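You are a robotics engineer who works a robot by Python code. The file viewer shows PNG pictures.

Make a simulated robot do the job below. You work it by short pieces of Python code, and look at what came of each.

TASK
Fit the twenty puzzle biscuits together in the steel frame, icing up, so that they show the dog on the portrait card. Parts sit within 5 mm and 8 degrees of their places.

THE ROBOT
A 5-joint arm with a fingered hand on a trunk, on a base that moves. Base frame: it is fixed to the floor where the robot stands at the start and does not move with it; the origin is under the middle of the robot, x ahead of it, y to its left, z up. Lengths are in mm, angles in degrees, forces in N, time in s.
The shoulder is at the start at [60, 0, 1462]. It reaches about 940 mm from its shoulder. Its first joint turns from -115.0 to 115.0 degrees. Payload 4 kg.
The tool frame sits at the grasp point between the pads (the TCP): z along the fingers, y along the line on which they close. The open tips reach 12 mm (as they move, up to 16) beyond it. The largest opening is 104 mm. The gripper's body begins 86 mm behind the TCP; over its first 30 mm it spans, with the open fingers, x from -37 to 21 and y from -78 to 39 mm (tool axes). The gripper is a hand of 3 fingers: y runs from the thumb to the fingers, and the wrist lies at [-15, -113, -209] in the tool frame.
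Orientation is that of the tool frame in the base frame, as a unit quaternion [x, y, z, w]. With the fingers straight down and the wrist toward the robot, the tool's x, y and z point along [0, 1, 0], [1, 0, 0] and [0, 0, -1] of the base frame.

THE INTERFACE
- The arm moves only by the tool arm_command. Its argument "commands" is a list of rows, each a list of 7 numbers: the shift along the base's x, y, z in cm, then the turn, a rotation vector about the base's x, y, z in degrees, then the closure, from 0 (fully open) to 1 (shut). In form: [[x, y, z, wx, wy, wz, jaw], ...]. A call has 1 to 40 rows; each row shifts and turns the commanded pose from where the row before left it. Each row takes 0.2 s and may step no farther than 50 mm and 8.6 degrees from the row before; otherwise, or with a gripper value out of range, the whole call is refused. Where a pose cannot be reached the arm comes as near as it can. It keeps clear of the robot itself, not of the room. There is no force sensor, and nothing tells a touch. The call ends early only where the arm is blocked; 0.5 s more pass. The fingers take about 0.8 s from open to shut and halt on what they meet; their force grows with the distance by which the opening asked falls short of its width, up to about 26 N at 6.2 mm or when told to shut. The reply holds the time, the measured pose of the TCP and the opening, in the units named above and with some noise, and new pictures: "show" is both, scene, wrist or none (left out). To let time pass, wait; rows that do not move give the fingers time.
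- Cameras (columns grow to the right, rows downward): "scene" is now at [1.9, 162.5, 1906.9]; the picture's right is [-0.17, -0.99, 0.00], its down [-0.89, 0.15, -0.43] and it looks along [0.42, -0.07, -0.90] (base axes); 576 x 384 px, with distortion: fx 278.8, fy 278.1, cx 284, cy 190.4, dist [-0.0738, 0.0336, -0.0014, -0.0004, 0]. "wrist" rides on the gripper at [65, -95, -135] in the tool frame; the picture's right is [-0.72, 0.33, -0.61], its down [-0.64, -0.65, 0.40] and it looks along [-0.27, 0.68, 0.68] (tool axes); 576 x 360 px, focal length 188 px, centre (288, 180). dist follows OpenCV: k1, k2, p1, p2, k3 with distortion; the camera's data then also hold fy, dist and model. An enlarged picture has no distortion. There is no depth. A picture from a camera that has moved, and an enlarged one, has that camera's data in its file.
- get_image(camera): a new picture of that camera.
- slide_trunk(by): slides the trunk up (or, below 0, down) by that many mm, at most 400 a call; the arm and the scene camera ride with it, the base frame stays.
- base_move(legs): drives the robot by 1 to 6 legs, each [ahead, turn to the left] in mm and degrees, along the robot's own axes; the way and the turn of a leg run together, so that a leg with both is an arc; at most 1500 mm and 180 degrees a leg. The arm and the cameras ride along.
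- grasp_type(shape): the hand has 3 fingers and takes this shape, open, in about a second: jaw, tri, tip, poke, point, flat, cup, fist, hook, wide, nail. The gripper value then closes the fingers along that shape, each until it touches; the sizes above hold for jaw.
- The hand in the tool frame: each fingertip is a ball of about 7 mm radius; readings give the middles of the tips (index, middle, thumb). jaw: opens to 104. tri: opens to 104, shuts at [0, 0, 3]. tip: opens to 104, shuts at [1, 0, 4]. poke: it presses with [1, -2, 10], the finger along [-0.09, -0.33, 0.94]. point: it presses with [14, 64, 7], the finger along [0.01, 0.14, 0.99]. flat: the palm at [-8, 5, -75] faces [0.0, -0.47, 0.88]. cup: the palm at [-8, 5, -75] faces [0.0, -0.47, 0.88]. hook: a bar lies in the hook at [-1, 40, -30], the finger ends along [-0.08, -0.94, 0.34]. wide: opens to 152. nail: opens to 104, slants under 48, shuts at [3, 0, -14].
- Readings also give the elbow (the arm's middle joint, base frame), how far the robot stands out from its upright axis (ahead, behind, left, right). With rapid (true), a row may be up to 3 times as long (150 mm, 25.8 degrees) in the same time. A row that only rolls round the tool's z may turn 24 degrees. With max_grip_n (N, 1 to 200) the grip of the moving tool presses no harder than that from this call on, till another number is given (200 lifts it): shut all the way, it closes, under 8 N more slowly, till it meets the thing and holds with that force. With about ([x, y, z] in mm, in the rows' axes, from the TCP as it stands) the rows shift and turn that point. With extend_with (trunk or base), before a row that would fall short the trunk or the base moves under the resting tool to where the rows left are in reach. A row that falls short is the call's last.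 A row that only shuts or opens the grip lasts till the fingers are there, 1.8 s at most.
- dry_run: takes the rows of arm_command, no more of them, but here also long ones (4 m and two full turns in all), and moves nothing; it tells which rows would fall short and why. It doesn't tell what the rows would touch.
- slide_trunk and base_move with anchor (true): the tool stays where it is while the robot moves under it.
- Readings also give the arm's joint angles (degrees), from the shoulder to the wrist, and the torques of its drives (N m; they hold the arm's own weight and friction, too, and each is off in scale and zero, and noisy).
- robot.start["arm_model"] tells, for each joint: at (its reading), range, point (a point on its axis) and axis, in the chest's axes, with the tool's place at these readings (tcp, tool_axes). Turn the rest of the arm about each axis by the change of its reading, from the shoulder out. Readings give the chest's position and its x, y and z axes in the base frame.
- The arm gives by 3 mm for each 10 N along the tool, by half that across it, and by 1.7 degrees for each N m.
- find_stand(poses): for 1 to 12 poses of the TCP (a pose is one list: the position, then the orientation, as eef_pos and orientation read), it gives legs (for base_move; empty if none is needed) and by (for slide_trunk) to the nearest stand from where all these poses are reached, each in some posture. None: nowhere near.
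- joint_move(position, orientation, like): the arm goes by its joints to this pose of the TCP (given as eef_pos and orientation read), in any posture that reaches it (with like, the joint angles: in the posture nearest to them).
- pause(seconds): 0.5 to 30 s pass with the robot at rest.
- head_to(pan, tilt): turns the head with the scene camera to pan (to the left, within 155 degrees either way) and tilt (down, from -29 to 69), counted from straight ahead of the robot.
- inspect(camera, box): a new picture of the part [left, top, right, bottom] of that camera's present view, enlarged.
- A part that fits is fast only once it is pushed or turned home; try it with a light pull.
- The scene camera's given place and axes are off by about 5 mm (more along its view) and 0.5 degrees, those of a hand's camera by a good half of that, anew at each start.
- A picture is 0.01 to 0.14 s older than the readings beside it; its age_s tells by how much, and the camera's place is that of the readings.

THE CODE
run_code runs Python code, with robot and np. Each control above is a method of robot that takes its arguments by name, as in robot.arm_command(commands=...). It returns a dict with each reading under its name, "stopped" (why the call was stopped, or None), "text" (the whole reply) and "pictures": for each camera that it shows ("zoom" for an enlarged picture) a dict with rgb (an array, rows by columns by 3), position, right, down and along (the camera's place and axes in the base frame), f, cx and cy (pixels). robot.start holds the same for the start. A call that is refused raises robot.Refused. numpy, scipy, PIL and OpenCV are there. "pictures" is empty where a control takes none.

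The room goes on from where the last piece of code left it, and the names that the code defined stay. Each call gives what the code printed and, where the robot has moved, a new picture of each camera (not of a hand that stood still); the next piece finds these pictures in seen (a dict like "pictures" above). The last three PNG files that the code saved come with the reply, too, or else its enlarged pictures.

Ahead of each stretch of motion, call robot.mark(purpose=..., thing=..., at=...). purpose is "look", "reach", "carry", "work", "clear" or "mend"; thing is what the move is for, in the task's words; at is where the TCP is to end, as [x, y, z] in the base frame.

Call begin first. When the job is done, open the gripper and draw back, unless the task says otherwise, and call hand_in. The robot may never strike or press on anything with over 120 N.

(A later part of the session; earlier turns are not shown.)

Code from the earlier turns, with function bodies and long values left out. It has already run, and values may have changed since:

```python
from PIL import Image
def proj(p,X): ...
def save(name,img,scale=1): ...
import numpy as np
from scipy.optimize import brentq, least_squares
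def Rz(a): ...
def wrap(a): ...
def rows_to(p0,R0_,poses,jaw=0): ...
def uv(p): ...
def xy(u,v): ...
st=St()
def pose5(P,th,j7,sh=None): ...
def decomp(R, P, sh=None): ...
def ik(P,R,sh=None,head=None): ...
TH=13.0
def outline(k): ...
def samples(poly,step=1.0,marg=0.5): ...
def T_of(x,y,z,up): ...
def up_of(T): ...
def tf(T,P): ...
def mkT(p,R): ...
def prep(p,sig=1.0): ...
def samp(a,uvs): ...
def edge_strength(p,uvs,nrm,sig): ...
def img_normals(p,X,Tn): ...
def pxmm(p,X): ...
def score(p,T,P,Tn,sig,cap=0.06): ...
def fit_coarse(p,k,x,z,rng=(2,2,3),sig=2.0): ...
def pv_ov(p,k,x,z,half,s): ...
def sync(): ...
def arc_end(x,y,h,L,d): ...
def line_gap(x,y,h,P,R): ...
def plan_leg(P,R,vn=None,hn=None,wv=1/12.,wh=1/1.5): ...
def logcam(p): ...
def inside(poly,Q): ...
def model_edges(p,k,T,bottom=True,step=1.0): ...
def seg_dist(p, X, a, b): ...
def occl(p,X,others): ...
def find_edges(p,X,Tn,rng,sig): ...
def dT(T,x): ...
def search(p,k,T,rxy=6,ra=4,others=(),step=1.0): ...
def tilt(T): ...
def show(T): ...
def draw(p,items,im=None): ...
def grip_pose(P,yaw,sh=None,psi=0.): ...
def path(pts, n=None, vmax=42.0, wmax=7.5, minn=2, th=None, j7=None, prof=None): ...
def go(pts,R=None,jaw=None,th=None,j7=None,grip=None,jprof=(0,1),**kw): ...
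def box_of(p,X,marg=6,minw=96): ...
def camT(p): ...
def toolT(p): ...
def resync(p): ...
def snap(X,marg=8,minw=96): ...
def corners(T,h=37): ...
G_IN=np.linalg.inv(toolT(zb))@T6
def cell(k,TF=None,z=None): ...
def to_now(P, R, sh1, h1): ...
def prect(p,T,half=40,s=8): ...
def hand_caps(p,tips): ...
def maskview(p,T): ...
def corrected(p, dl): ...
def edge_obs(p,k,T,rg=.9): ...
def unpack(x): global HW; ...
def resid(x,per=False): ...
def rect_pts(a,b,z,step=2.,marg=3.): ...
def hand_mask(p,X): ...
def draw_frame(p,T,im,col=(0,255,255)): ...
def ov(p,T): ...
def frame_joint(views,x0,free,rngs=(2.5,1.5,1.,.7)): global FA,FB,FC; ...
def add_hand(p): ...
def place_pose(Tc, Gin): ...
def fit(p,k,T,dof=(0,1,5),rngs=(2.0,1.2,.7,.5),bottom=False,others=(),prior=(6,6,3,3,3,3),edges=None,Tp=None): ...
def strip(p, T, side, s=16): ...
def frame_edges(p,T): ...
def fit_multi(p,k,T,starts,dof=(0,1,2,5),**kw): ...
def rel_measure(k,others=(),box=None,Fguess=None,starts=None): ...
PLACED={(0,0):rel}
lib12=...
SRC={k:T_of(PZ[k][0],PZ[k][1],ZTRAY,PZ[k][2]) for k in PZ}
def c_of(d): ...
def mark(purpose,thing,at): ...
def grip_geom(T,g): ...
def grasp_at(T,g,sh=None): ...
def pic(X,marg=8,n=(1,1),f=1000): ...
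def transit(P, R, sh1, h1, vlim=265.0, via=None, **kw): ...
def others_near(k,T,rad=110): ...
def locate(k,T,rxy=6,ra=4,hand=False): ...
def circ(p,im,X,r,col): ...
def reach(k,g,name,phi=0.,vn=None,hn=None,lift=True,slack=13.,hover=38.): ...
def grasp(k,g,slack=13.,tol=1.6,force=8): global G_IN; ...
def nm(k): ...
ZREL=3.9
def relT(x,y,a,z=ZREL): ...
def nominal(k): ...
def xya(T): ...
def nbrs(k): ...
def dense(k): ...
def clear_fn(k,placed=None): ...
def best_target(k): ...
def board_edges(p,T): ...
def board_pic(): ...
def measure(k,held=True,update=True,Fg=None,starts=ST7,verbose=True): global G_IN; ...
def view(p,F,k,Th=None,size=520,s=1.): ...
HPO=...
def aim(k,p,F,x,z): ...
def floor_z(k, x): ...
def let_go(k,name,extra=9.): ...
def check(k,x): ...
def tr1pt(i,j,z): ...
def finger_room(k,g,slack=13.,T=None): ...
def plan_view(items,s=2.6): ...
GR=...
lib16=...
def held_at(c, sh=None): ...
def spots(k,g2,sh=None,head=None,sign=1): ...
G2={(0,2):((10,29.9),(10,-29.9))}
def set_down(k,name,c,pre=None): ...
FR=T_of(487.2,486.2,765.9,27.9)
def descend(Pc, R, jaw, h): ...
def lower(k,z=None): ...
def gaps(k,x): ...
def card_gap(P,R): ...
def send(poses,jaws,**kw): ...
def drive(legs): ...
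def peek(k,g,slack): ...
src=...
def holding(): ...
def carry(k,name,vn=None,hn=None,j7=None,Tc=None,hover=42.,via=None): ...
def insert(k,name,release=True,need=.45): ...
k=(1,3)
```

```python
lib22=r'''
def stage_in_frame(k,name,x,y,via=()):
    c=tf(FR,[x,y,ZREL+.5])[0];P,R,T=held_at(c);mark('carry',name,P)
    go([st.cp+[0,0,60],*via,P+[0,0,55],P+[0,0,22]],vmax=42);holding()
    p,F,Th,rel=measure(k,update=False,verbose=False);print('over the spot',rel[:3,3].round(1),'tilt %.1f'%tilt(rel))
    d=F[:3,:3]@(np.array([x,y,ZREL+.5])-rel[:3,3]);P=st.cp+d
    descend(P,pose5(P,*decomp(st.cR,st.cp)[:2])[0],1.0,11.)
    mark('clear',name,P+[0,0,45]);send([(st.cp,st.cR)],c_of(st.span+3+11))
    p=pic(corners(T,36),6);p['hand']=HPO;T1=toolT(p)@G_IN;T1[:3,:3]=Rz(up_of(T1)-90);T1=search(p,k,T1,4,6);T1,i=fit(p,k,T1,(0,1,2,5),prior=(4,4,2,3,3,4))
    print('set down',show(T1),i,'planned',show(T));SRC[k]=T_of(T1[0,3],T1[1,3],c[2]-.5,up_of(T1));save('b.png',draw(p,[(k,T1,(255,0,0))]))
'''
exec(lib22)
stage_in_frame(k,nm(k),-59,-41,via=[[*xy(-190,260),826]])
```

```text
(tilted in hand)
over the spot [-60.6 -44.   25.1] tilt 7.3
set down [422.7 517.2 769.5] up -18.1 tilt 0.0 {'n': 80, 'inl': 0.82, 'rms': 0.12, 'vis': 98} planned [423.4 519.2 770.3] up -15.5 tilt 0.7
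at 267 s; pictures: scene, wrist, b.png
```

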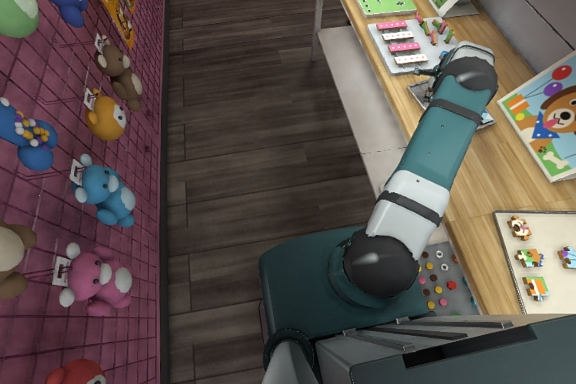

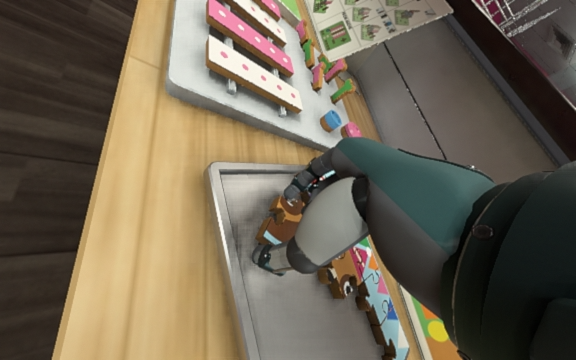

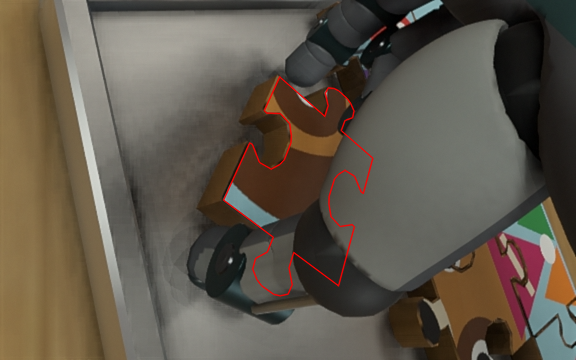

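```python
DEPTH=3.5
reach(k,G2[k],nm(k),phi=12.5);grasp(k,G2[k],force=11)
```

```text
stand [ 7.024e+02 -2.000e-01] [ 501. -348.] {'j1': 109.2, 'j2': 45.1, 'j4': 112.3, 'j6': -16.2, 'j7': 20.2, 'd': 389.0, 'err': 0.0}
drive ([[702.4, -0.2]], 701.6, -0.1, 0.14) base uv [ 440. -350.] head 107.5 
hover [423.7 518.4 768.9] up -18.2 tilt 0.0 {'n': 170, 'inl': 0.76, 'rms': 0.13, 'vis': 223} [ 1.   1.2 -0.9]
phi 12.8 shift [  3.7   2.2 -47.3]
down: miss in tool axes [-1.2  0.1  1.6] {'n': 130, 'inl': 0.74, 'rms': 0.14, 'vis': 176}
down: miss in tool axes [-0.6  0.2 -0.6] {'n': 130, 'inl': 0.79, 'rms': 0.15, 'vis': 165}
held [ 7.6 -2.4  4.9] {'n': 142, 'inl': 0.84, 'rms': 0.16, 'vis': 169} moved [ 0.2 -0.4] -0.5 deg tips [[0.2, 27.5, 4.1], [-0.2, -30.2, 1.9]] span 57.7 of 59.8
at 280 s; pictures: scene, wrist, a.png
```

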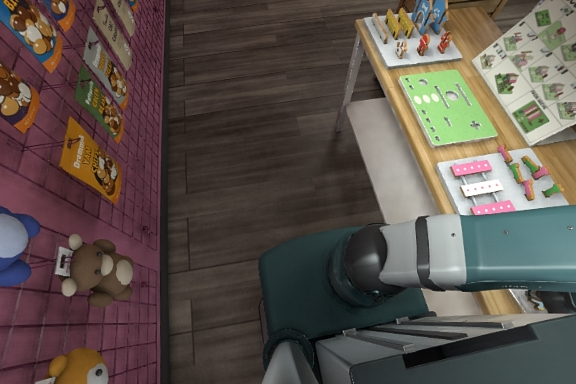

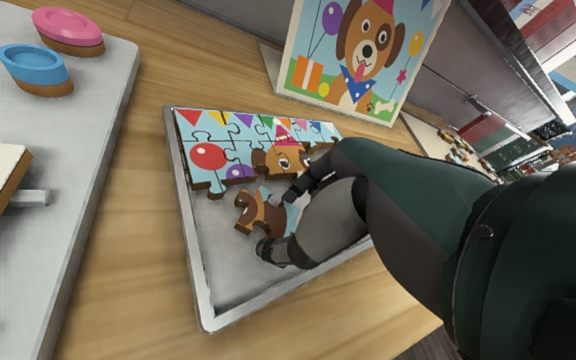

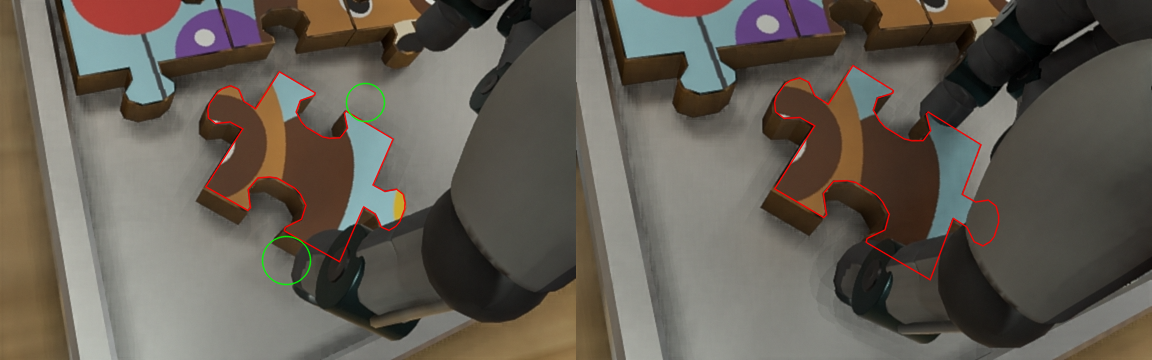

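```python
carry(k,nm(k));lower(k);insert(k,nm(k))
```

```text
stand [-5.611e+02  3.000e-01] [ -62. -350.] {'j1': 63.0, 'j2': 59.7, 'j4': 77.6, 'j6': 3.6, 'j7': 21.3, 'd': 544.0, 'err': -0.0}
drive ([[-561.1, 0.3]], -573.8, -1.9, 0.01) base uv [-135. -349.] head 107.5 
frame [-0.8 -0.7 -0. ] inl 0.82/1158 | (0, 3) [ 0.2  0.3 -0.8] 134 | (1, 2) [ 0.1  0.2 -0.6] 205
  held off [16.7 -3.7 -0.2] z 46.1 tilt 0.7 inl 0.85 slip [-0.4 -0.1 -0. ] 0.9 gaps [-4.2, 5.8, 20.4]
target [-0.1  0.1  0. ] tilt left 1.6 shift [ -4.3  16.6 -26.4]
frame [-0.6 -0.4  0.5] inl 0.78/1031
  held off [ 1.2  0.4 -0.9] z 19.8 tilt 2.2 inl 0.92 slip [-0.  -0.1 -0. ] -0.0 gaps [0.1, 0.6, 35.9]
correct [-1.3 -0.3  0.9]
frame [-1.7  0.6  0.2] inl 0.78/1039
  held off [ 0.8 -0.5 -0.9] z 19.9 tilt 2.3 inl 0.89 slip [ 0. -0.  0.] -0.0 gaps [0.4, 1.5, 36.2]
correct [-1.   0.6  0.9]
frame [ 0.1 -0.6  0.3] inl 0.77/1036
  held off [-0.1 -0.  -0.7] z 20.6 tilt 2.4 inl 0.91 slip [-0.1  0.  -0. ] 0.1 gaps [1.3, 1.5, 37.1]
wanted z 14.4
frame [-0.4 -0.5  0.8] inl 0.79/1036 | (0, 3) [ 0.2  0.3 -0.9] 106 | (1, 2) [ 0.1  0.1 -0.6] 203
  held off [-0.1 -0.  -0.9] z 15.1 tilt 2.3 inl 0.87 slip [ 0. -0.  0.] -0.1 gaps [1.3, 1.4, 37.1]
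lies at [1.1 0.1 0.3] z 3.7 {'n': 158, 'inl': 0.93, 'rms': 0.11, 'vis': 170} gaps [0.6, 1.4, 36.0]
at 293 s; pictures: scene, wrist, a.png, b.png
```

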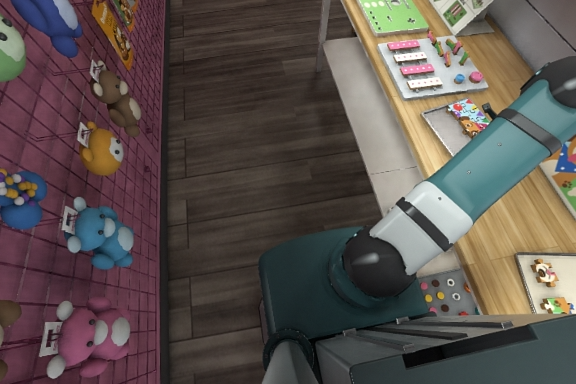

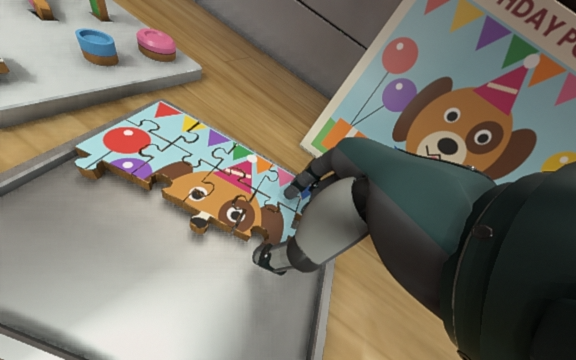

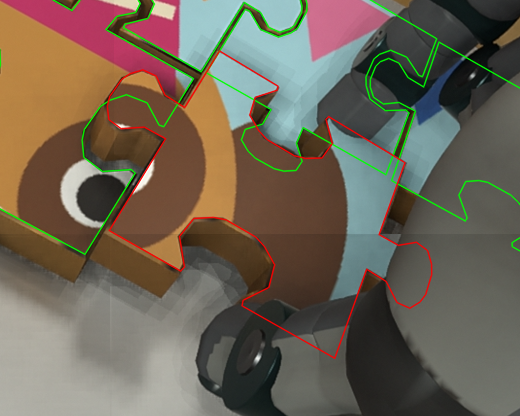

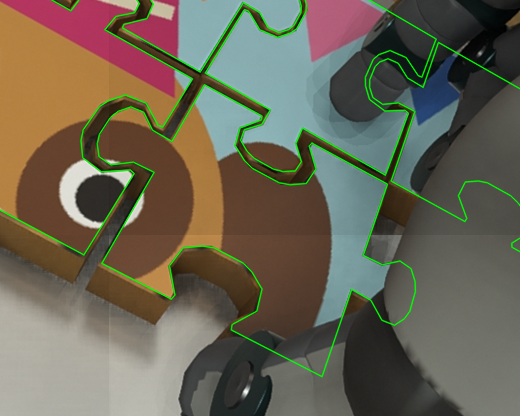

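```python
k=(1,4);reach(k,GR[k],nm(k),phi=-5.,slack=10.);p0,T=peek(k,GR[k],10.)
```

```text
stand [-5.602e+02  2.000e-01] [-635. -348.] {'j1': 82.2, 'j2': 72.2, 'j4': 49.5, 'j6': 21.0, 'j7': -8.3, 'd': 634.0, 'err': -0.0}
drive ([[-560.2, 0.2]], -553.9, 2.3, 0.33) base uv [-689. -350.] head 107.8 
[928.5 -261.7 766.2] up 16.6 tilt 0.0 {'n': 194, 'inl': 0.92, 'rms': 0.11, 'vis': 211}
at 300 s; pictures: scene, wrist, a.png
```

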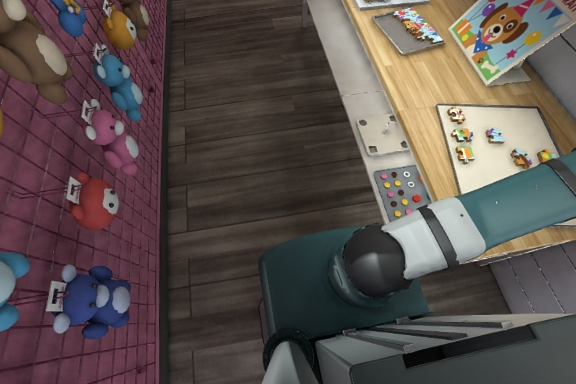

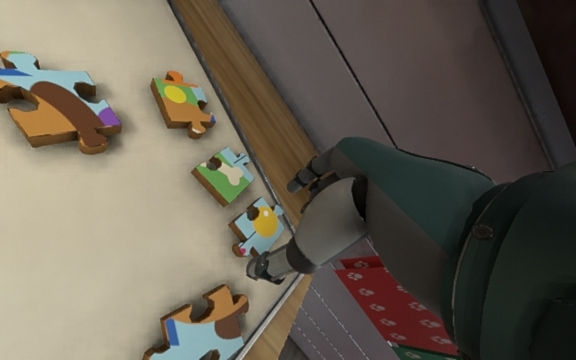

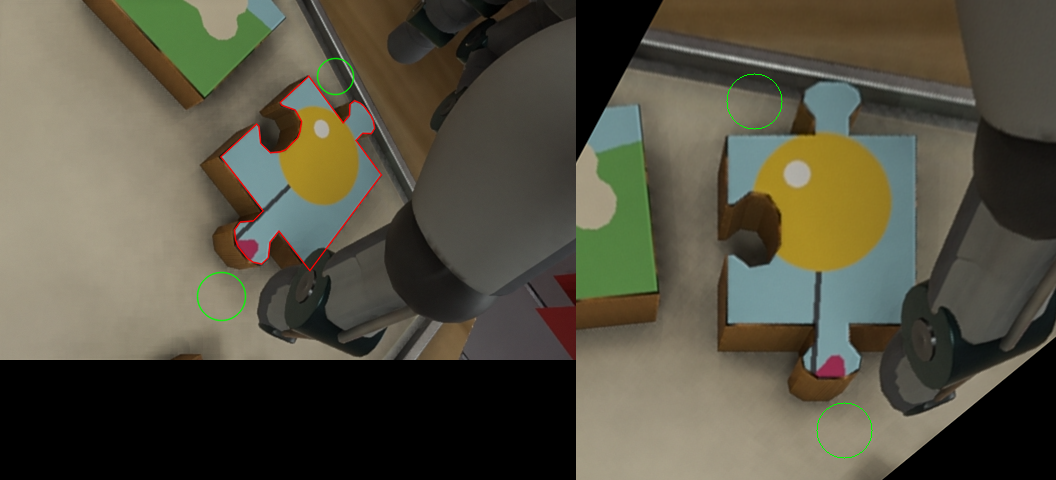

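```python
grasp(k,GR[k],slack=10.,force=10)
```

```text
hover [928.5 -261.7 766.2] up 16.6 tilt 0.0 {'n': 194, 'inl': 0.92, 'rms': 0.11, 'vis': 211} [-1.3 -1.   0.2]
phi -5.3 shift [ -2.3   1.7 -34.5]
down: miss in tool axes [-2.6 -0.8  2.4] {'n': 89, 'inl': 0.89, 'rms': 0.08, 'vis': 100}
down: miss in tool axes [-0.6 -0.1  0.9] {'n': 91, 'inl': 0.89, 'rms': 0.08, 'vis': 102}
down: miss in tool axes [-0.6 -0.2 -0.3] {'n': 90, 'inl': 0.89, 'rms': 0.09, 'vis': 101}
held [-7.1  2.7  3.7] {'n': 96, 'inl': 0.96, 'rms': 0.08, 'vis': 100} moved [ 0.1 -0.2] 1.8 deg tips [[0.2, 33.9, 4.3], [0.9, -37.2, 2.8]] span 71.1 of 75.3
at 304 s; pictures: scene, wrist, a.png
```

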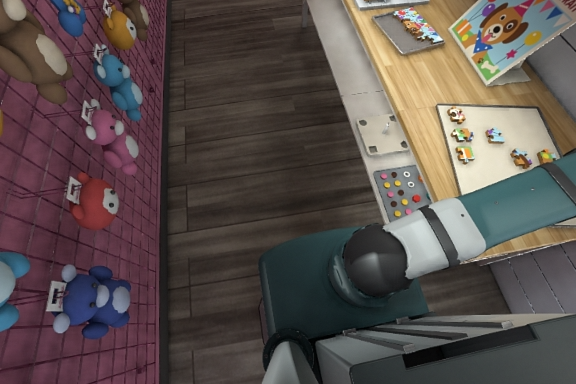

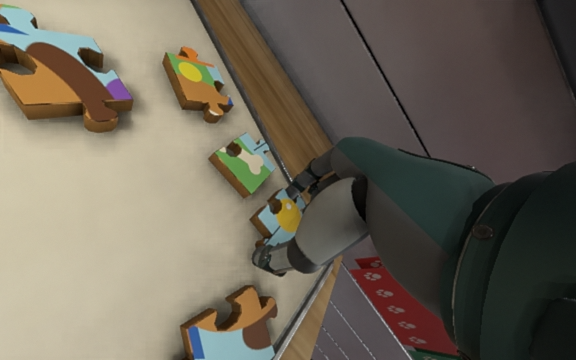

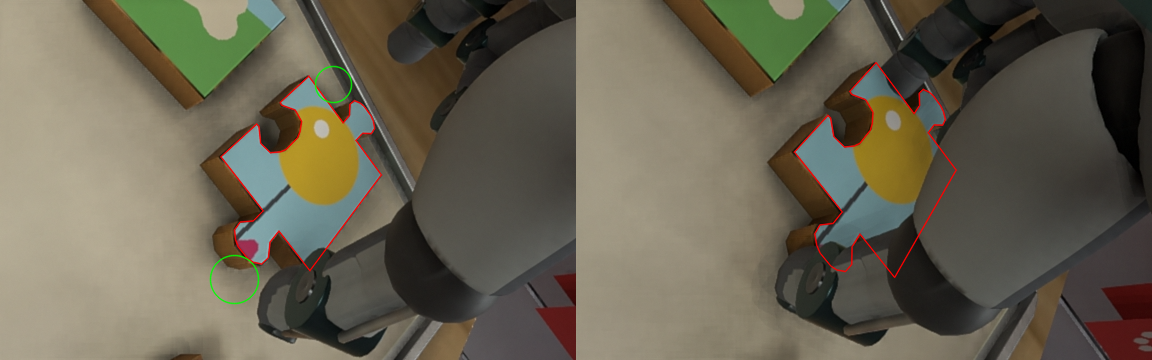

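```python
src=src.replace("[tol,3,.8],.7,0))","[tol,3,.8],[.75,.7,1. if e[2]>0 else .7],0))");exec(src[src.index('def grasp(k'):])
carry(k,nm(k));lower(k);insert(k,nm(k))
```

```text
stand [677.1  -0.7] [  49. -349.] {'j1': 72.9, 'j2': 53.5, 'j4': 89.4, 'j6': -0.7, 'j7': -7.6, 'd': 496.0, 'err': 0.0}
drive ([[677.1, -0.7]], 675.9, -0.5, -0.31) base uv [ -13. -351.] head 107.5 
frame [-0.2 -0.4  0.1] inl 0.78/1399 | (0, 4) [-0.8 -0.9 -0.1] 81 | (1, 3) [1.  0.2 0.3] 190
  held off [-1.1 -2.8  0.1] z 42.0 tilt 0.8 inl 0.93 slip [0.1 0.2 0. ] 0.8 gaps [0.6, -1.3, 3.2]
target [ 0.1 -0.   0.5] tilt left 0.4 shift [  3.    0.2 -22.1]
frame [-0.9 -0.6  0.6] inl 0.84/1142
  held off [ 1.1 -0.5 -1.2] z 20.2 tilt 1.1 inl 0.86 slip [-0.2 -0.1 -0. ] -0.4 gaps [-0.5, 1.4, 0.6]
correct [-1.   0.4  1.7]
frame [-1.  -0.6  0.6] inl 0.86/1142
  held off [ 1.1 -0.3 -1.2] z 20.5 tilt 1.1 inl 0.86 slip [-0. -0. -0.] 0.0 gaps [-0.5, 1.5, 0.5]
correct [-1.   0.3  1.6]
frame [-1.4 -0.5  0.3] inl 0.87/1146
  held off [-0.2 -0.7 -1.1] z 20.2 tilt 1.2 inl 0.86 slip [0. 0. 0.] -0.0 gaps [0.7, 0.5, 1.8]
wanted z 14.3
frame [-0.6  0.2  0.7] inl 0.80/1102 | (0, 4) [-0.7 -0.5 -0.1] 63 | (1, 3) [ 0.3  0.3 -0.7] 201
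  held off [ 0.1  0.2 -1.2] z 13.7 tilt 1.2 inl 0.86 slip [0. 0. 0.] 0.0 gaps [0.6, 1.1, 1.6]
lies at [-1.4  0.2 -1.4] z 4.0 {'n': 127, 'inl': 0.97, 'rms': 0.05, 'vis': 131} gaps [1.1, 0.2, 3.0]
at 314 s; pictures: scene, wrist, a.png, b.png
```

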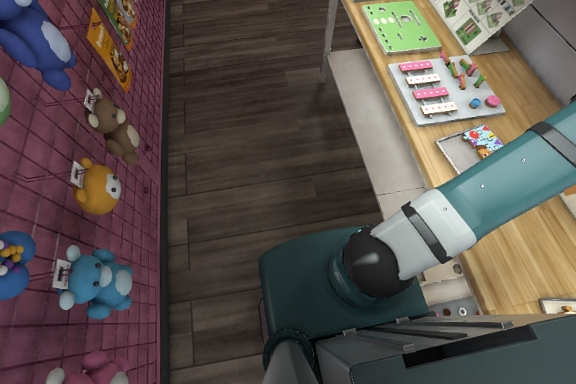

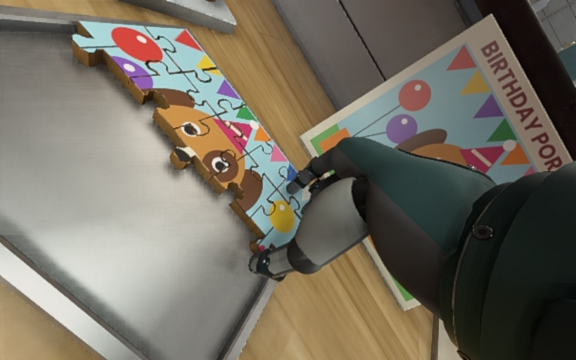

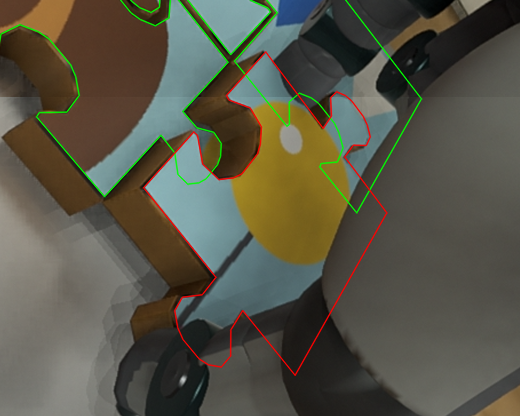

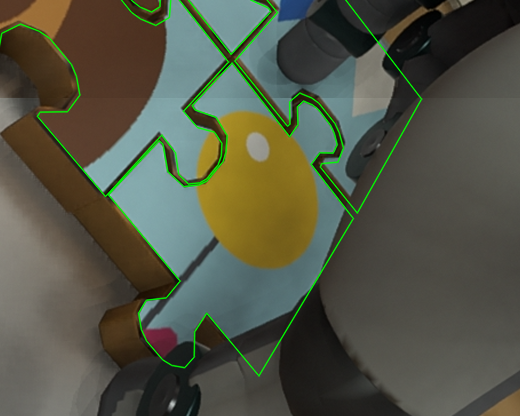

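```python
TT=toolT(st.last);print(np.round(decomp(TT[:3,:3],TT[:3,3]),2),np.round(decomp(st.cR,st.cp),2),np.round(decomp(st.R,st.p),2),st.q)
lib23=r'''
def aim(k,p,F,x,z):
    TT=toolT(p);P,R,a=place_pose(F@relT(*x,z),G_IN);Pc=st.cp+P-TT[:3,3]
    th,j7,_=decomp(R,P);tm,jm,em=decomp(TT[:3,:3],TT[:3,3]);tc,jc,_=decomp(st.cR,st.cp)
    # the pose that the hand took differs a little from the one asked: keep that difference
    yaw=lambda Q:np.degrees(np.arctan2(Q[1,1],Q[0,1]));want=yaw(st.cR)+wrap(yaw(R)-yaw(TT[:3,:3]));th=th+np.clip(tc-tm,-1,1)
    j=brentq(lambda j:wrap(yaw(pose5(Pc,th,j)[0])-want),j7-8,j7+8)
    return Pc,pose5(Pc,th,j)[0],a
'''
exec(lib23)
k=(2,1);DEPTH=4.6
reach(k,GR[k],nm(k),phi=-11.5);grasp(k,GR[k],force=10);S_=spots(k,G2[k]);print(S_)
```

```text
[ 1.4165e+02 -5.9000e+00  8.0000e-02] [ 1.4222e+02 -7.0500e+00 -3.0000e-02] [ 1.4164e+02 -5.8100e+00  2.0000e-02] [ 73.3  46.1   0.  102.    0.   -6.4  -5.7]
stand [-1.896e+02  1.000e-01] [-142. -351.] {'j1': 108.8, 'j2': 67.2, 'j4': 60.6, 'j6': 13.7, 'j7': -18.7, 'd': 603.0, 'err': -0.0}
drive ([[-189.6, 0.1]], -187.2, 0.1, 0.48) base uv [-200. -350.] head 108.0 
hover [817.4 -121.2 765.7] up -78.5 tilt 0.0 {'n': 203, 'inl': 0.91, 'rms': 0.14, 'vis': 222} [ 0.1  0.7 -0.3]
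phi -11.5 shift [ -0.5  -0.4 -36.4]
down: miss in tool axes [-0.5  1.3  0.8] {'n': 158, 'inl': 0.97, 'rms': 0.12, 'vis': 163}
held [ 5.7 -2.   1.8] {'n': 155, 'inl': 0.92, 'rms': 0.14, 'vis': 169} moved [1.2 0.1] -0.2 deg tips [[-0.3, 26.9, 4.1], [0.3, -30.2, 2.3]] span 57.1 of 59.8
[]
at 324 s; pictures: scene, wrist, a.png
```

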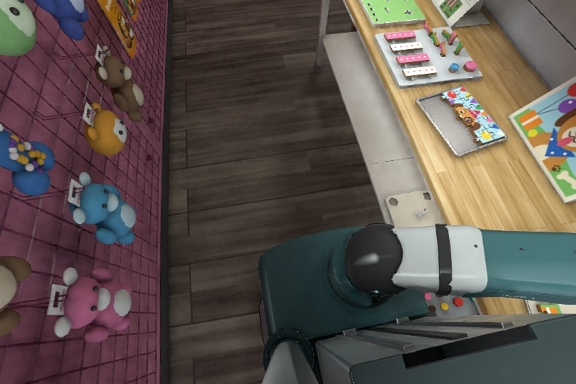

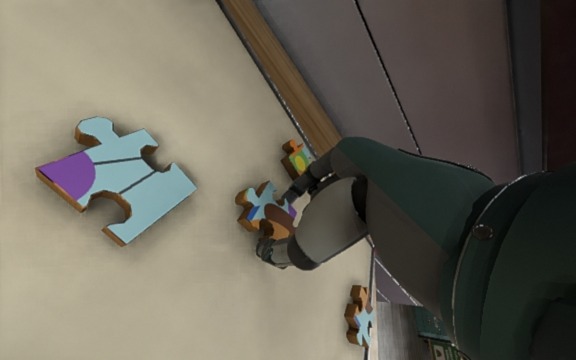

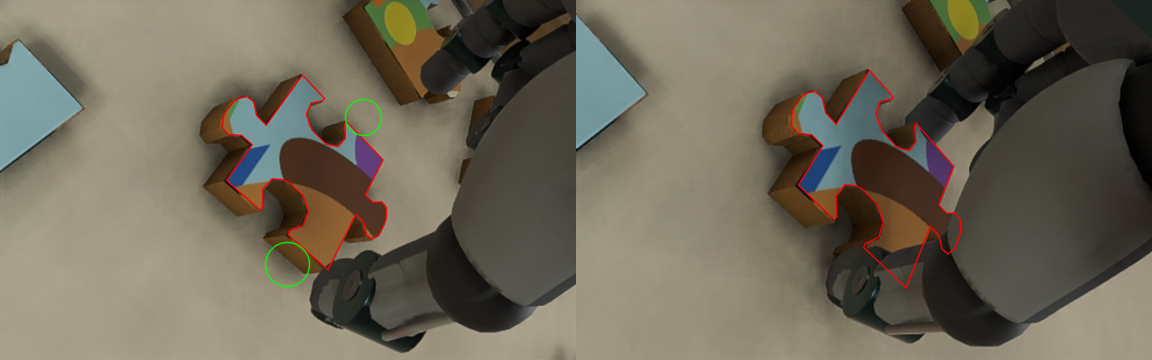

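```python
exec(lib16[lib16.index('def spots'):].replace("range(-80,81,10)","range(-80,41,3)").replace("range(-60,41,10)","range(-56,-36,2)").replace("m>5","m>3").replace("return sorted(out,reverse=sign>0)[:6]","return sorted(out,key=lambda o:-o[4])[:10]"))
print(spots(k,G2[k]))
```

```text
[(-20.3, 40, -46, 542, 5.1), (-20.1, 37, -46, 544, 4.5), (-19.8, 34, -46, 545, 4.2), (-19.6, 31, -46, 547, 4.1), (-20.2, 40, -48, 541, 3.5), (-17.6, 4, -46, 560, 3.3), (-20.0, 37, -48, 542, 3.3), (-19.7, 34, -48, 544, 3.2), (-19.5, 31, -48, 545, 3.1), (-20.4, 40, -44, 544, 3.1)]
at 324 s; pictures: none, as the robot has not moved
```

```python
stage_in_frame(k,nm(k),42,-46,via=[[*xy(-150,240),826]])
rel=np.linalg.inv(FR)@SRC[k];a,b=np.array(G2[k][0]),np.array(G2[k][1]);e=(a-b)/np.linalg.norm(a-b);print(xya(rel).round(1),tf(rel,[a+e*6,b-e*6])[:,:2].round(1))
DEPTH=3.5
reach(k,G2[k],nm(k),phi=10.,slack=12.);p0,T=peek(k,G2[k],12.)
```

```text
(tilted in hand)
over the spot [ 39.  -45.7  23.6] tilt 6.2
set down [466.4 423.2 769.1] up -20.2 tilt 0.0 {'n': 161, 'inl': 0.92, 'rms': 0.11, 'vis': 175} planned [466.2 427.6 770.3] up -20.4 tilt 0.9
[ 46.  -47.9 -48.1] [[ 79.9 -12.5]
 [ 13.7 -85.1]]
stand [548.5  -0.9] [ 409. -350.] {'j1': 108.6, 'j2': 46.4, 'j4': 107.8, 'j6': -12.3, 'j7': 16.3, 'd': 412.0, 'err': -0.0}
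drive ([[548.5, -0.9]], 536.7, 0.1, -1.1) base uv [ 337. -350.] head 106.9 
[465.3 427.1 770.8] up -20.4 tilt 0.0 {'n': 192, 'inl': 0.86, 'rms': 0.13, 'vis': 222}
at 339 s; pictures: scene, wrist, b.png, a.png
```

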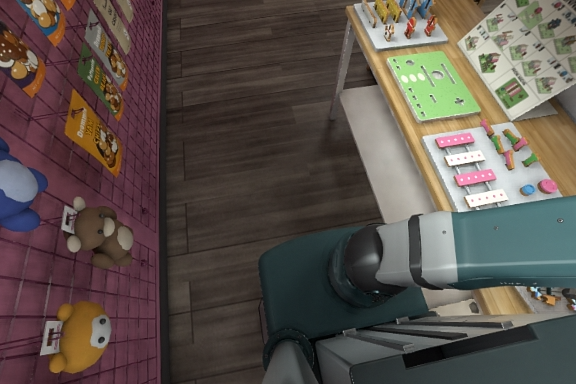

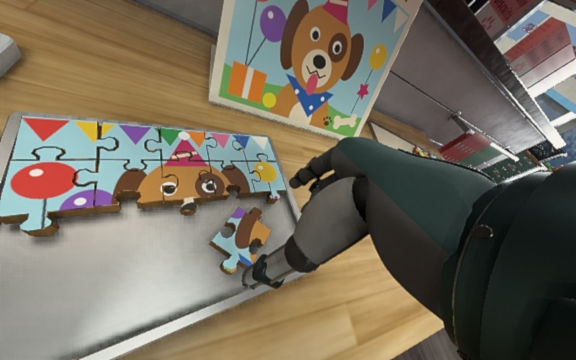

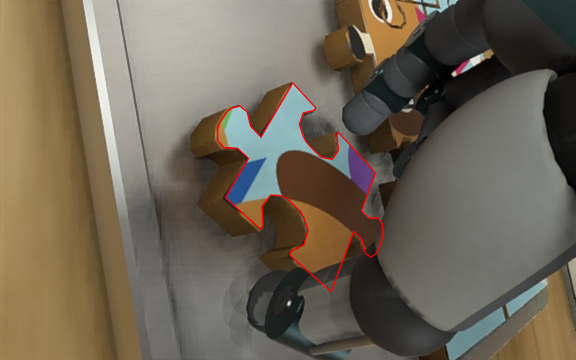

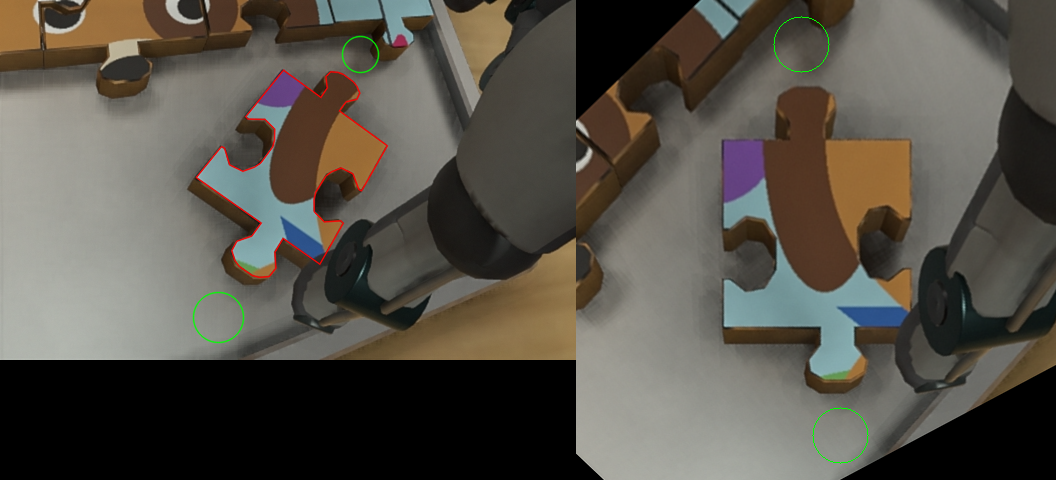

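```python
grasp(k,G2[k],slack=12.,force=9,tol=1.4);Image.open('a.png').save('c.png')
carry(k,nm(k));lower(k)
```

```text
hover [465.3 427.1 770.8] up -20.4 tilt 0.0 {'n': 192, 'inl': 0.86, 'rms': 0.13, 'vis': 222} [-1.1  4.   1. ]
phi 11.4 shift [ -6.6  16.7 -44.7]
down: miss in tool axes [-0.8  0.2  0.8] {'n': 109, 'inl': 0.89, 'rms': 0.1, 'vis': 122}
down: miss in tool axes [-0.2  0.1 -0.7] {'n': 100, 'inl': 0.85, 'rms': 0.11, 'vis': 118}
held [ 0.8 -2.4  3.1] {'n': 113, 'inl': 0.96, 'rms': 0.1, 'vis': 118} moved [ 0.3 -0.4] 0.1 deg tips [[-0.2, 40.1, 3.9], [0.3, -42.8, 3.3]] span 82.9 of 86.2
stand [-365.2    0.8] [  33. -351.] {'j1': 60.3, 'j2': 53.8, 'j4': 90.8, 'j6': -3.4, 'j7': 19.3, 'd': 490.0, 'err': 0.0}
drive ([[-365.2, 0.8]], -377.4, -0.4, 0.98) base uv [ -39. -350.] head 107.9 
frame [ 0.  -0.8  0.1] inl 0.75/1159 | (1, 1) [ 0.9  1.4 -0.7] 84
  held off [ 8.7 -0.7 -0.8] z 45.5 tilt 0.8 inl 0.97 slip [-0.1  0.3 -0. ] 0.1 gaps [-5.9, 36.2]
target [ 0.3  0.7 -0.7] tilt left 1.3 shift [ -2.6   8.  -25.6]
frame [-0.6 -1.9  0.6] inl 0.76/1005
  held off [ 0.9 -0.3 -0.6] z 20.4 tilt 1.1 inl 0.92 slip [-0.1 -0.  -0. ] 0.0 gaps [0.5, 36.7]
at 351 s; pictures: scene, wrist, c.png, a.png
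```

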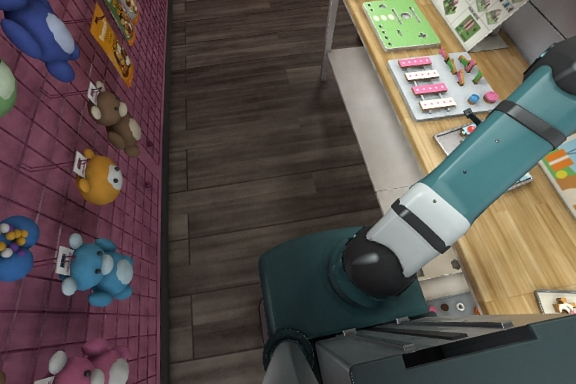

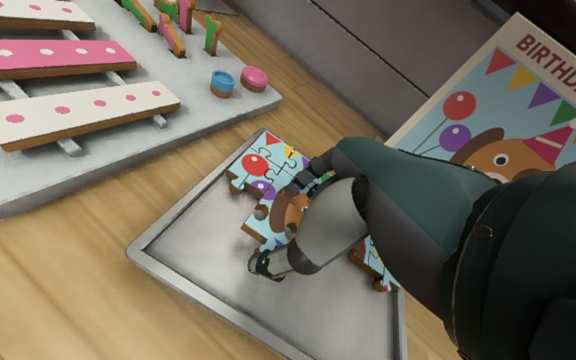

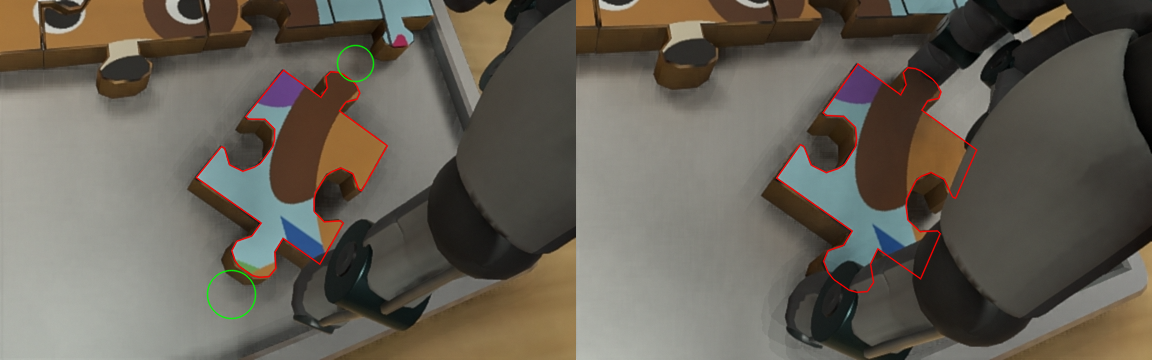

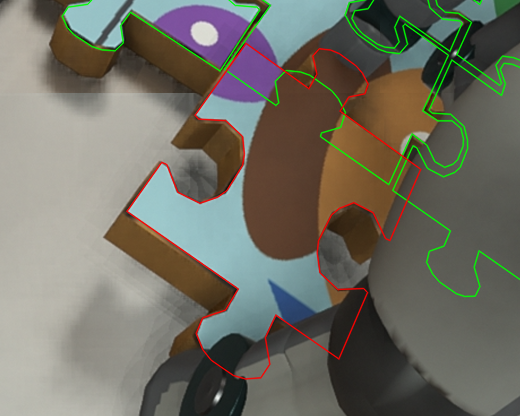

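```python
def refresh(verbose=True):
    p=st.last;F,i=fit(p,None,st.F,(0,1,2,5),edges=frame_edges,others=[(q,st.F@T) for q,T in PLACED.items()],rngs=(.8,.5));out=[]
    if i['n']<150 or np.linalg.norm(F[:3,3]-st.F[:3,3])>1.2: F=st.F
    for q in sorted(PLACED):
        Tq,iq=fit(p,q,F@PLACED[q],rngs=(1.1,.7,.5),prior=(1.5,1.5,1,1,1,1.5))
        if iq['n']>70 and iq['inl']>.6: PLACED[q]=np.linalg.inv(F)@Tq;s=''
        else: s='?'
        out.append('%d%d%s %s'%(*q,s,' '.join('%.1f'%v for v in xya(PLACED[q])-nominal(q))))
    if verbose: print('F',(F[:3,3]-st.F[:3,3]).round(1),' | '.join(out))
insert(k,nm(k));refresh()
```

```text
wanted z 14.5
frame [-0.   0.5 -0.5] inl 0.79/966 | (1, 1) [ 1.   1.7 -0.5] 70
  held off [ 0.9 -0.  -0.5] z 14.4 tilt 1.2 inl 0.93 slip [ 0. -0.  0.] 0.0 gaps [0.7, 37.0]
lies at [0.7 0.4 0.4] z 4.1 {'n': 133, 'inl': 0.91, 'rms': 0.1, 'vis': 146} gaps [0.8, 37.5]
F [ 0.  -0.1  0.1] 00 0.1 -1.0 2.1 | 01 0.8 1.5 0.2 | 02? 1.4 0.6 -0.9 | 03? 0.2 0.3 -0.9 | 04? -0.7 -0.5 -0.1 | 10 1.4 0.9 1.4 | 11 0.9 1.6 -0.5 | 12? 0.1 0.1 -0.6 | 13? 0.3 0.3 -0.7 | 14? -1.4 0.2 -1.4 | 21 0.6 0.4 0.4
at 353 s; pictures: scene, wrist, a.png, b.png
```

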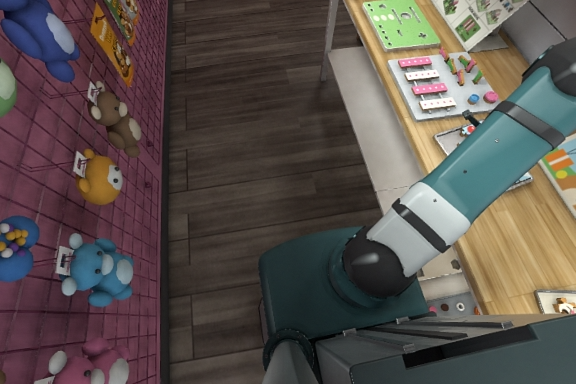

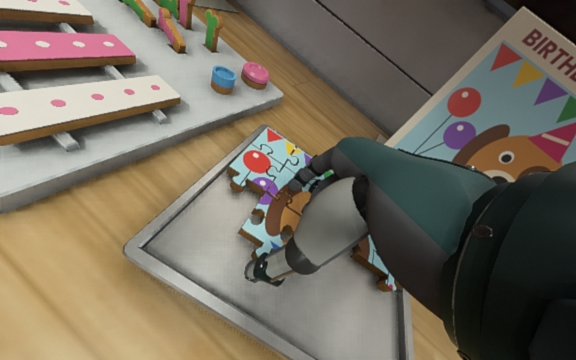

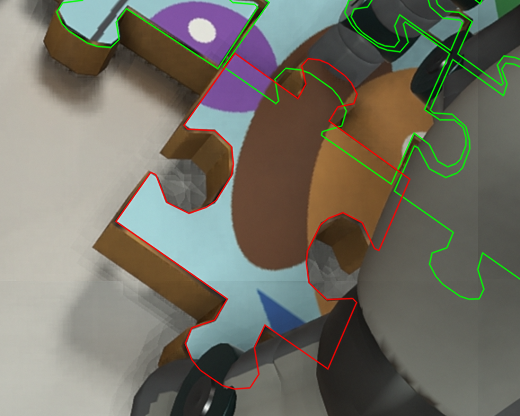

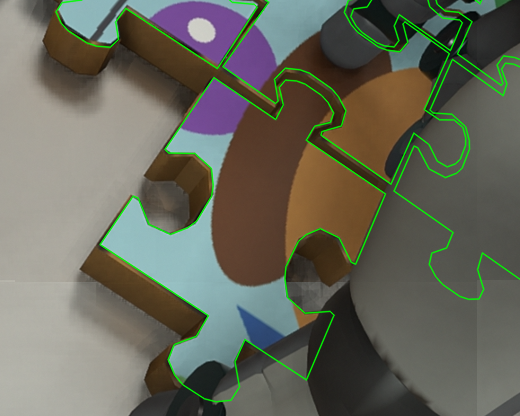

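```python
GR[(2,0)]=((-6.5,-29.9),(7,29.9));GR[(2,2)]=((9,29.9),(-6.5,-29.9))
k=(2,0);print(finger_room(k,GR[k]));reach(k,GR[k],nm(k),phi=9.);grasp(k,GR[k],force=10,tol=1.3)
TP=FR@relT(*nominal(k))@np.linalg.inv(G_IN);P,R=TP[:3,3],TP[:3,:3];leg,sh1,h1=plan_leg(P,R);print(leg,uv(sh1),ik(P,R,sh1,h1))
Pc,Rc=to_now(P+[0,0,42],R,sh1,h1);th,j7,_=decomp(R,P,sh1)
poses=path([st.cp+[0,0,110],Pc+[0,0,70],Pc],th=th,j7=j7,prof=(.06,.97));print(len(poses),min(card_gap(*p) for p in poses))
print([round(float(tf(mkT(*p)@G_IN,np.c_[outline(k),np.full(len(outline(k)),-TH)])[:,2].min())) for p in poses])
print(robot.dry_run(commands=rows_to(st.cp,st.cR,poses,1.0)[:40])['text'])
```

```text
[((3, 1), 98.9, 'own', 5.8), ((3, 3), 33.1, 'own', 5.8)]
stand [-161.2   -0.3] [-140. -349.] {'j1': 103.6, 'j2': 57.9, 'j4': 81.2, 'j6': 3.0, 'j7': 14.8, 'd': 530.0, 'err': -0.0}
drive ([[-161.2, -0.3]], -162.9, 0.6, -0.42) base uv [-202. -350.] head 107.5 
hover [746.5 -42.0 764.8] up -175.2 tilt 0.0 {'n': 189, 'inl': 0.9, 'rms': 0.1, 'vis': 209} [-0.4  1.8 -1.2]
phi 9.4 shift [  1.4   1.9 -36.7]
down: miss in tool axes [-0.5 -0.5  0.2] {'n': 126, 'inl': 0.95, 'rms': 0.09, 'vis': 133}
held [-1.  -2.3  3.7] {'n': 126, 'inl': 0.95, 'rms': 0.1, 'vis': 132} moved [-0.3 -0.3] -2.6 deg tips [[-0.6, 26.3, 3.7], [-0.6, -31.4, 2.7]] span 57.7 of 61.3
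[ 4.64355148e+02 -2.46366060e-01] [ 322.71602893 -348.82433218] {'j1': np.float64(77.4), 'j2': np.float64(72.1), 'j4': np.float64(50.1), 'j6': np.float64(96.1), 'j7': np.float64(-163.5), 'd': 632, 'err': np.float64(0.0)}
66 158.36828401411523
[754, 755, 756, 758, 760, 762, 765, 769, 773, 777, 781, 786, 791, 796, 802, 807, 813, 818, 824, 829, 834, 837, 840, 843, 845, 846, 847, 849, 850, 851, 853, 854, 856, 857, 856, 856, 855, 855, 854, 854, 854, 854, 854, 854, 854, 854, 853, 852, 850, 848, 844, 840, 835, 831, 826, 822, 818, 814, 811, 808, 805, 803, 801, 800, 799, 799]
every row is in reach
fingertips at the last pose, as now bent (base frame): [[602.0, 75.0, 865.0], [619.0, 94.0, 924.0], [644.0, 46.0, 893.0]]
at 362 s; pictures: scene, wrist, a.png
```

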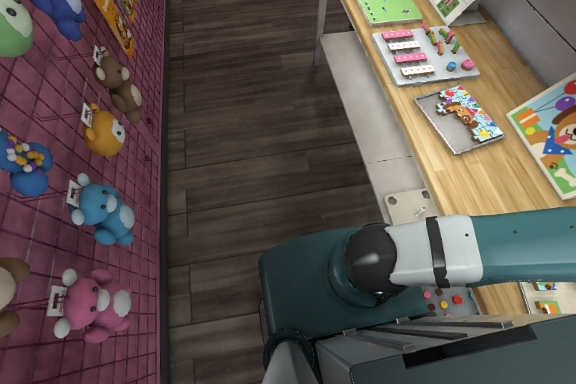

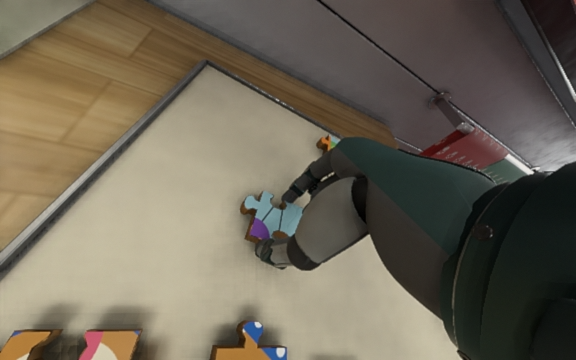

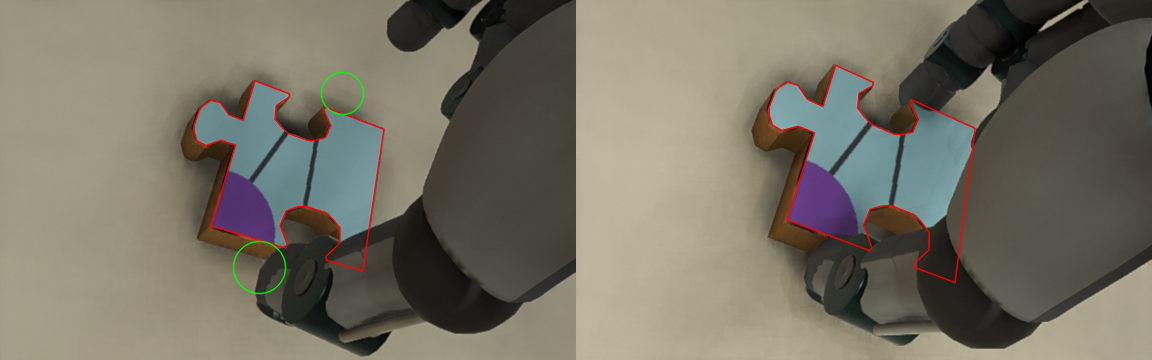

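```python
lib24=r'''
def trap(n,r=.15):
    t=np.arange(1,n+1)/n;v=np.minimum(1,np.minimum(t-.5/n,1-t+.5/n)/r);return np.cumsum(v)/v.sum()
def flip_path(Pend,th,j7,rise=75.):
    th0,j70,_=decomp(st.cR,st.cp);P0=st.cp.copy();n=22
    while True:
        s=np.r_[0,0,trap(n)];N=len(s);t=np.arange(1,N+1)/N;poses=[]
        for a,b in zip(s,t):
            up=min(1,b/.2);up=up*up*(3-2*up);dn=np.clip((b-.72)/.28,0,1);dn=dn*dn*(3-2*dn)
            P=P0+(Pend-P0)*a;P[2]=P0[2]+rise*up+(Pend[2]-P0[2]-rise)*dn
            poses.append((P,pose5(P,th0+(th-th0)*a,j70+(j7-j70)*a)[0]))
        rows=np.array(rows_to(st.cp,st.cR,poses))
        if np.linalg.norm(rows[:,3:6],axis=1).max()<8.3 and np.linalg.norm(rows[:,:3],axis=1).max()<4.8: return poses
        n+=1
'''
exec(lib24)
poses=flip_path(Pc,th,j7);print(len(poses),[round(float(tf(mkT(*p)@G_IN,np.c_[outline(k),np.full(len(outline(k)),-TH)])[:,2].min())) for p in poses])
t=robot.dry_run(commands=rows_to(st.cp,st.cR,poses,1.0))['text'];assert t.startswith('every') and len(poses)<=40,t
mark('carry',nm(k),P);r=send(poses,1.0);holding();print(st.q,st.p-st.cp)
z_=add_hand(pic(corners(mkT(st.p,st.R)@G_IN,34),6));T0=toolT(z_)@G_IN;T1,i=fit(z_,k,T0);print(i,(np.linalg.inv(T0)@T1)[:3,3].round(1),up_of(np.linalg.inv(T0)@T1)-90)
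save('c.png',draw(z_,[(k,T1,(255,0,0))]));assert i['inl']>.7
G_IN=np.linalg.inv(toolT(z_))@T1;TP=FR@relT(*nominal(k))@np.linalg.inv(G_IN);leg,sh1,h1=plan_leg(TP[:3,3],TP[:3,:3])
drive([leg]);holding();p,F,Th,rel=measure(k);save('a.png',view(p,F,k,Th))
```

```text
34 [758, 769, 784, 800, 813, 821, 823, 821, 819, 818, 817, 817, 817, 817, 817, 818, 818, 819, 819, 818, 818, 817, 817, 817, 817, 816, 814, 812, 809, 806, 804, 801, 799, 799]
[  77.3   62.     0.    62.9    0.    94.  -161.5] [ 0.03811097 -0.47500614 -0.90208418]
{'n': 130, 'inl': 0.96, 'rms': 0.11, 'vis': 135} [ 0.5 -0.3 -0. ] -0.7120247916770666
drive ([[458.2, -0.2]], 447.6, -0.8, -0.75) base uv [ 246. -346.] head 106.7 
frame [-1.6 -3.2 -0.9] inl 0.38/1296 | (1, 0) [1.4 0.9 1.4] 68 | (2, 1) [0.6 0.4 0.4] 46
  held off [21.3  2.  -2. ] z 45.0 tilt 1.0 inl 0.95 slip [-0.2  0.   0. ] 0.4 gaps [-4.3, -11.9, 22.6]
Traceback (most recent call last):
  File "code76", line 24, in <module>
    drive([leg]);holding();p,F,Th,rel=measure(k);save('a.png',view(p,F,k,Th))
                                      ~~~~~~~^^^
AssertionError: frame fit poor
at 372 s; pictures: scene, wrist, c.png
```

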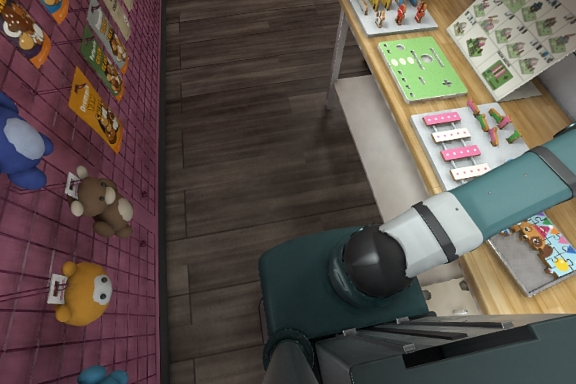

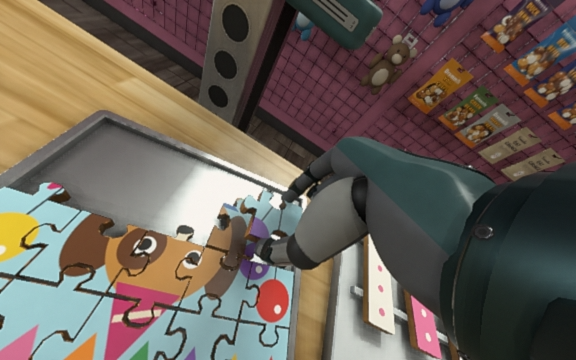

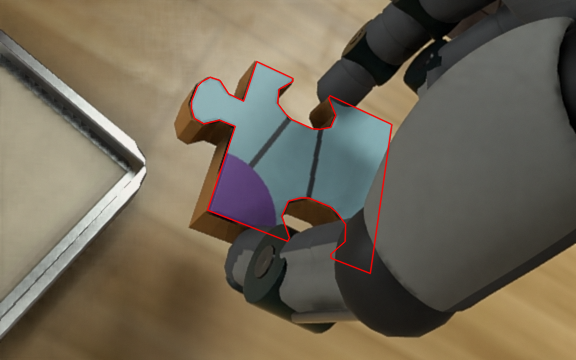

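```python
p=st.last;oth=[(k,st.Th)]
P3,T3=board_edges(p,FR);X=tf(FR,P3);dep=(X-p['position'])@p['along'];a=proj(p,X);H,W=p['rgb'].shape[:2]
ok=(dep>30)&(a[:,0]>30)&(a[:,0]<W-30)&(a[:,1]>30)&(a[:,1]<H-30)&hand_mask(p,X)&occl(p,X,oth);X=X[ok];a,n=img_normals(p,X,T3[ok]@FR[:3,:3].T)
res=[]
for dz in (-1.5,0,1.5):
    for dx in np.arange(-9,9.1,.75):
        for dy in np.arange(-9,9.1,.75):
            res.append((np.minimum(edge_strength(p,proj(p,X+[dx,dy,dz]),n,2.)*2,.15).mean(),dx,dy,dz))
res.sort(reverse=True);print(np.round(res[:4],3))
FRN=FR.copy();FR=dT(FR,[*res[0][1:],0,0,0]);PL0={q:T.copy() for q,T in PLACED.items()}
p,F,Th,rel=measure(k);FRF=F.copy();FR=FRF;print(show(F))
save('a.png',draw_frame(p,F,draw(p,[(q,F@T,(0,255,0)) for q,T in PLACED.items()]+[(k,Th,(255,0,0))])),.8)
```

```text
[[ 0.125  3.75  -0.75  -1.5  ]
 [ 0.116  3.75   0.    -1.5  ]
 [ 0.115  3.75   0.     0.   ]
 [ 0.112  4.5    0.     0.   ]]
frame [-0.1  0.3  0.3] inl 0.78/1243 | (1, 0) [1.1 0.9 1.2] 170 | (2, 1) [ 0.3 -0.   0.2] 136
  held off [21.2 -3.8 -2.2] z 45.3 tilt 1.0 inl 0.95 slip [-0.  0.  0.] -0.0 gaps [-3.8, -12.0, 22.5]
[490.9 485.8 764.7] up 28.0 tilt 0.0
at 372 s; pictures: a.png
```

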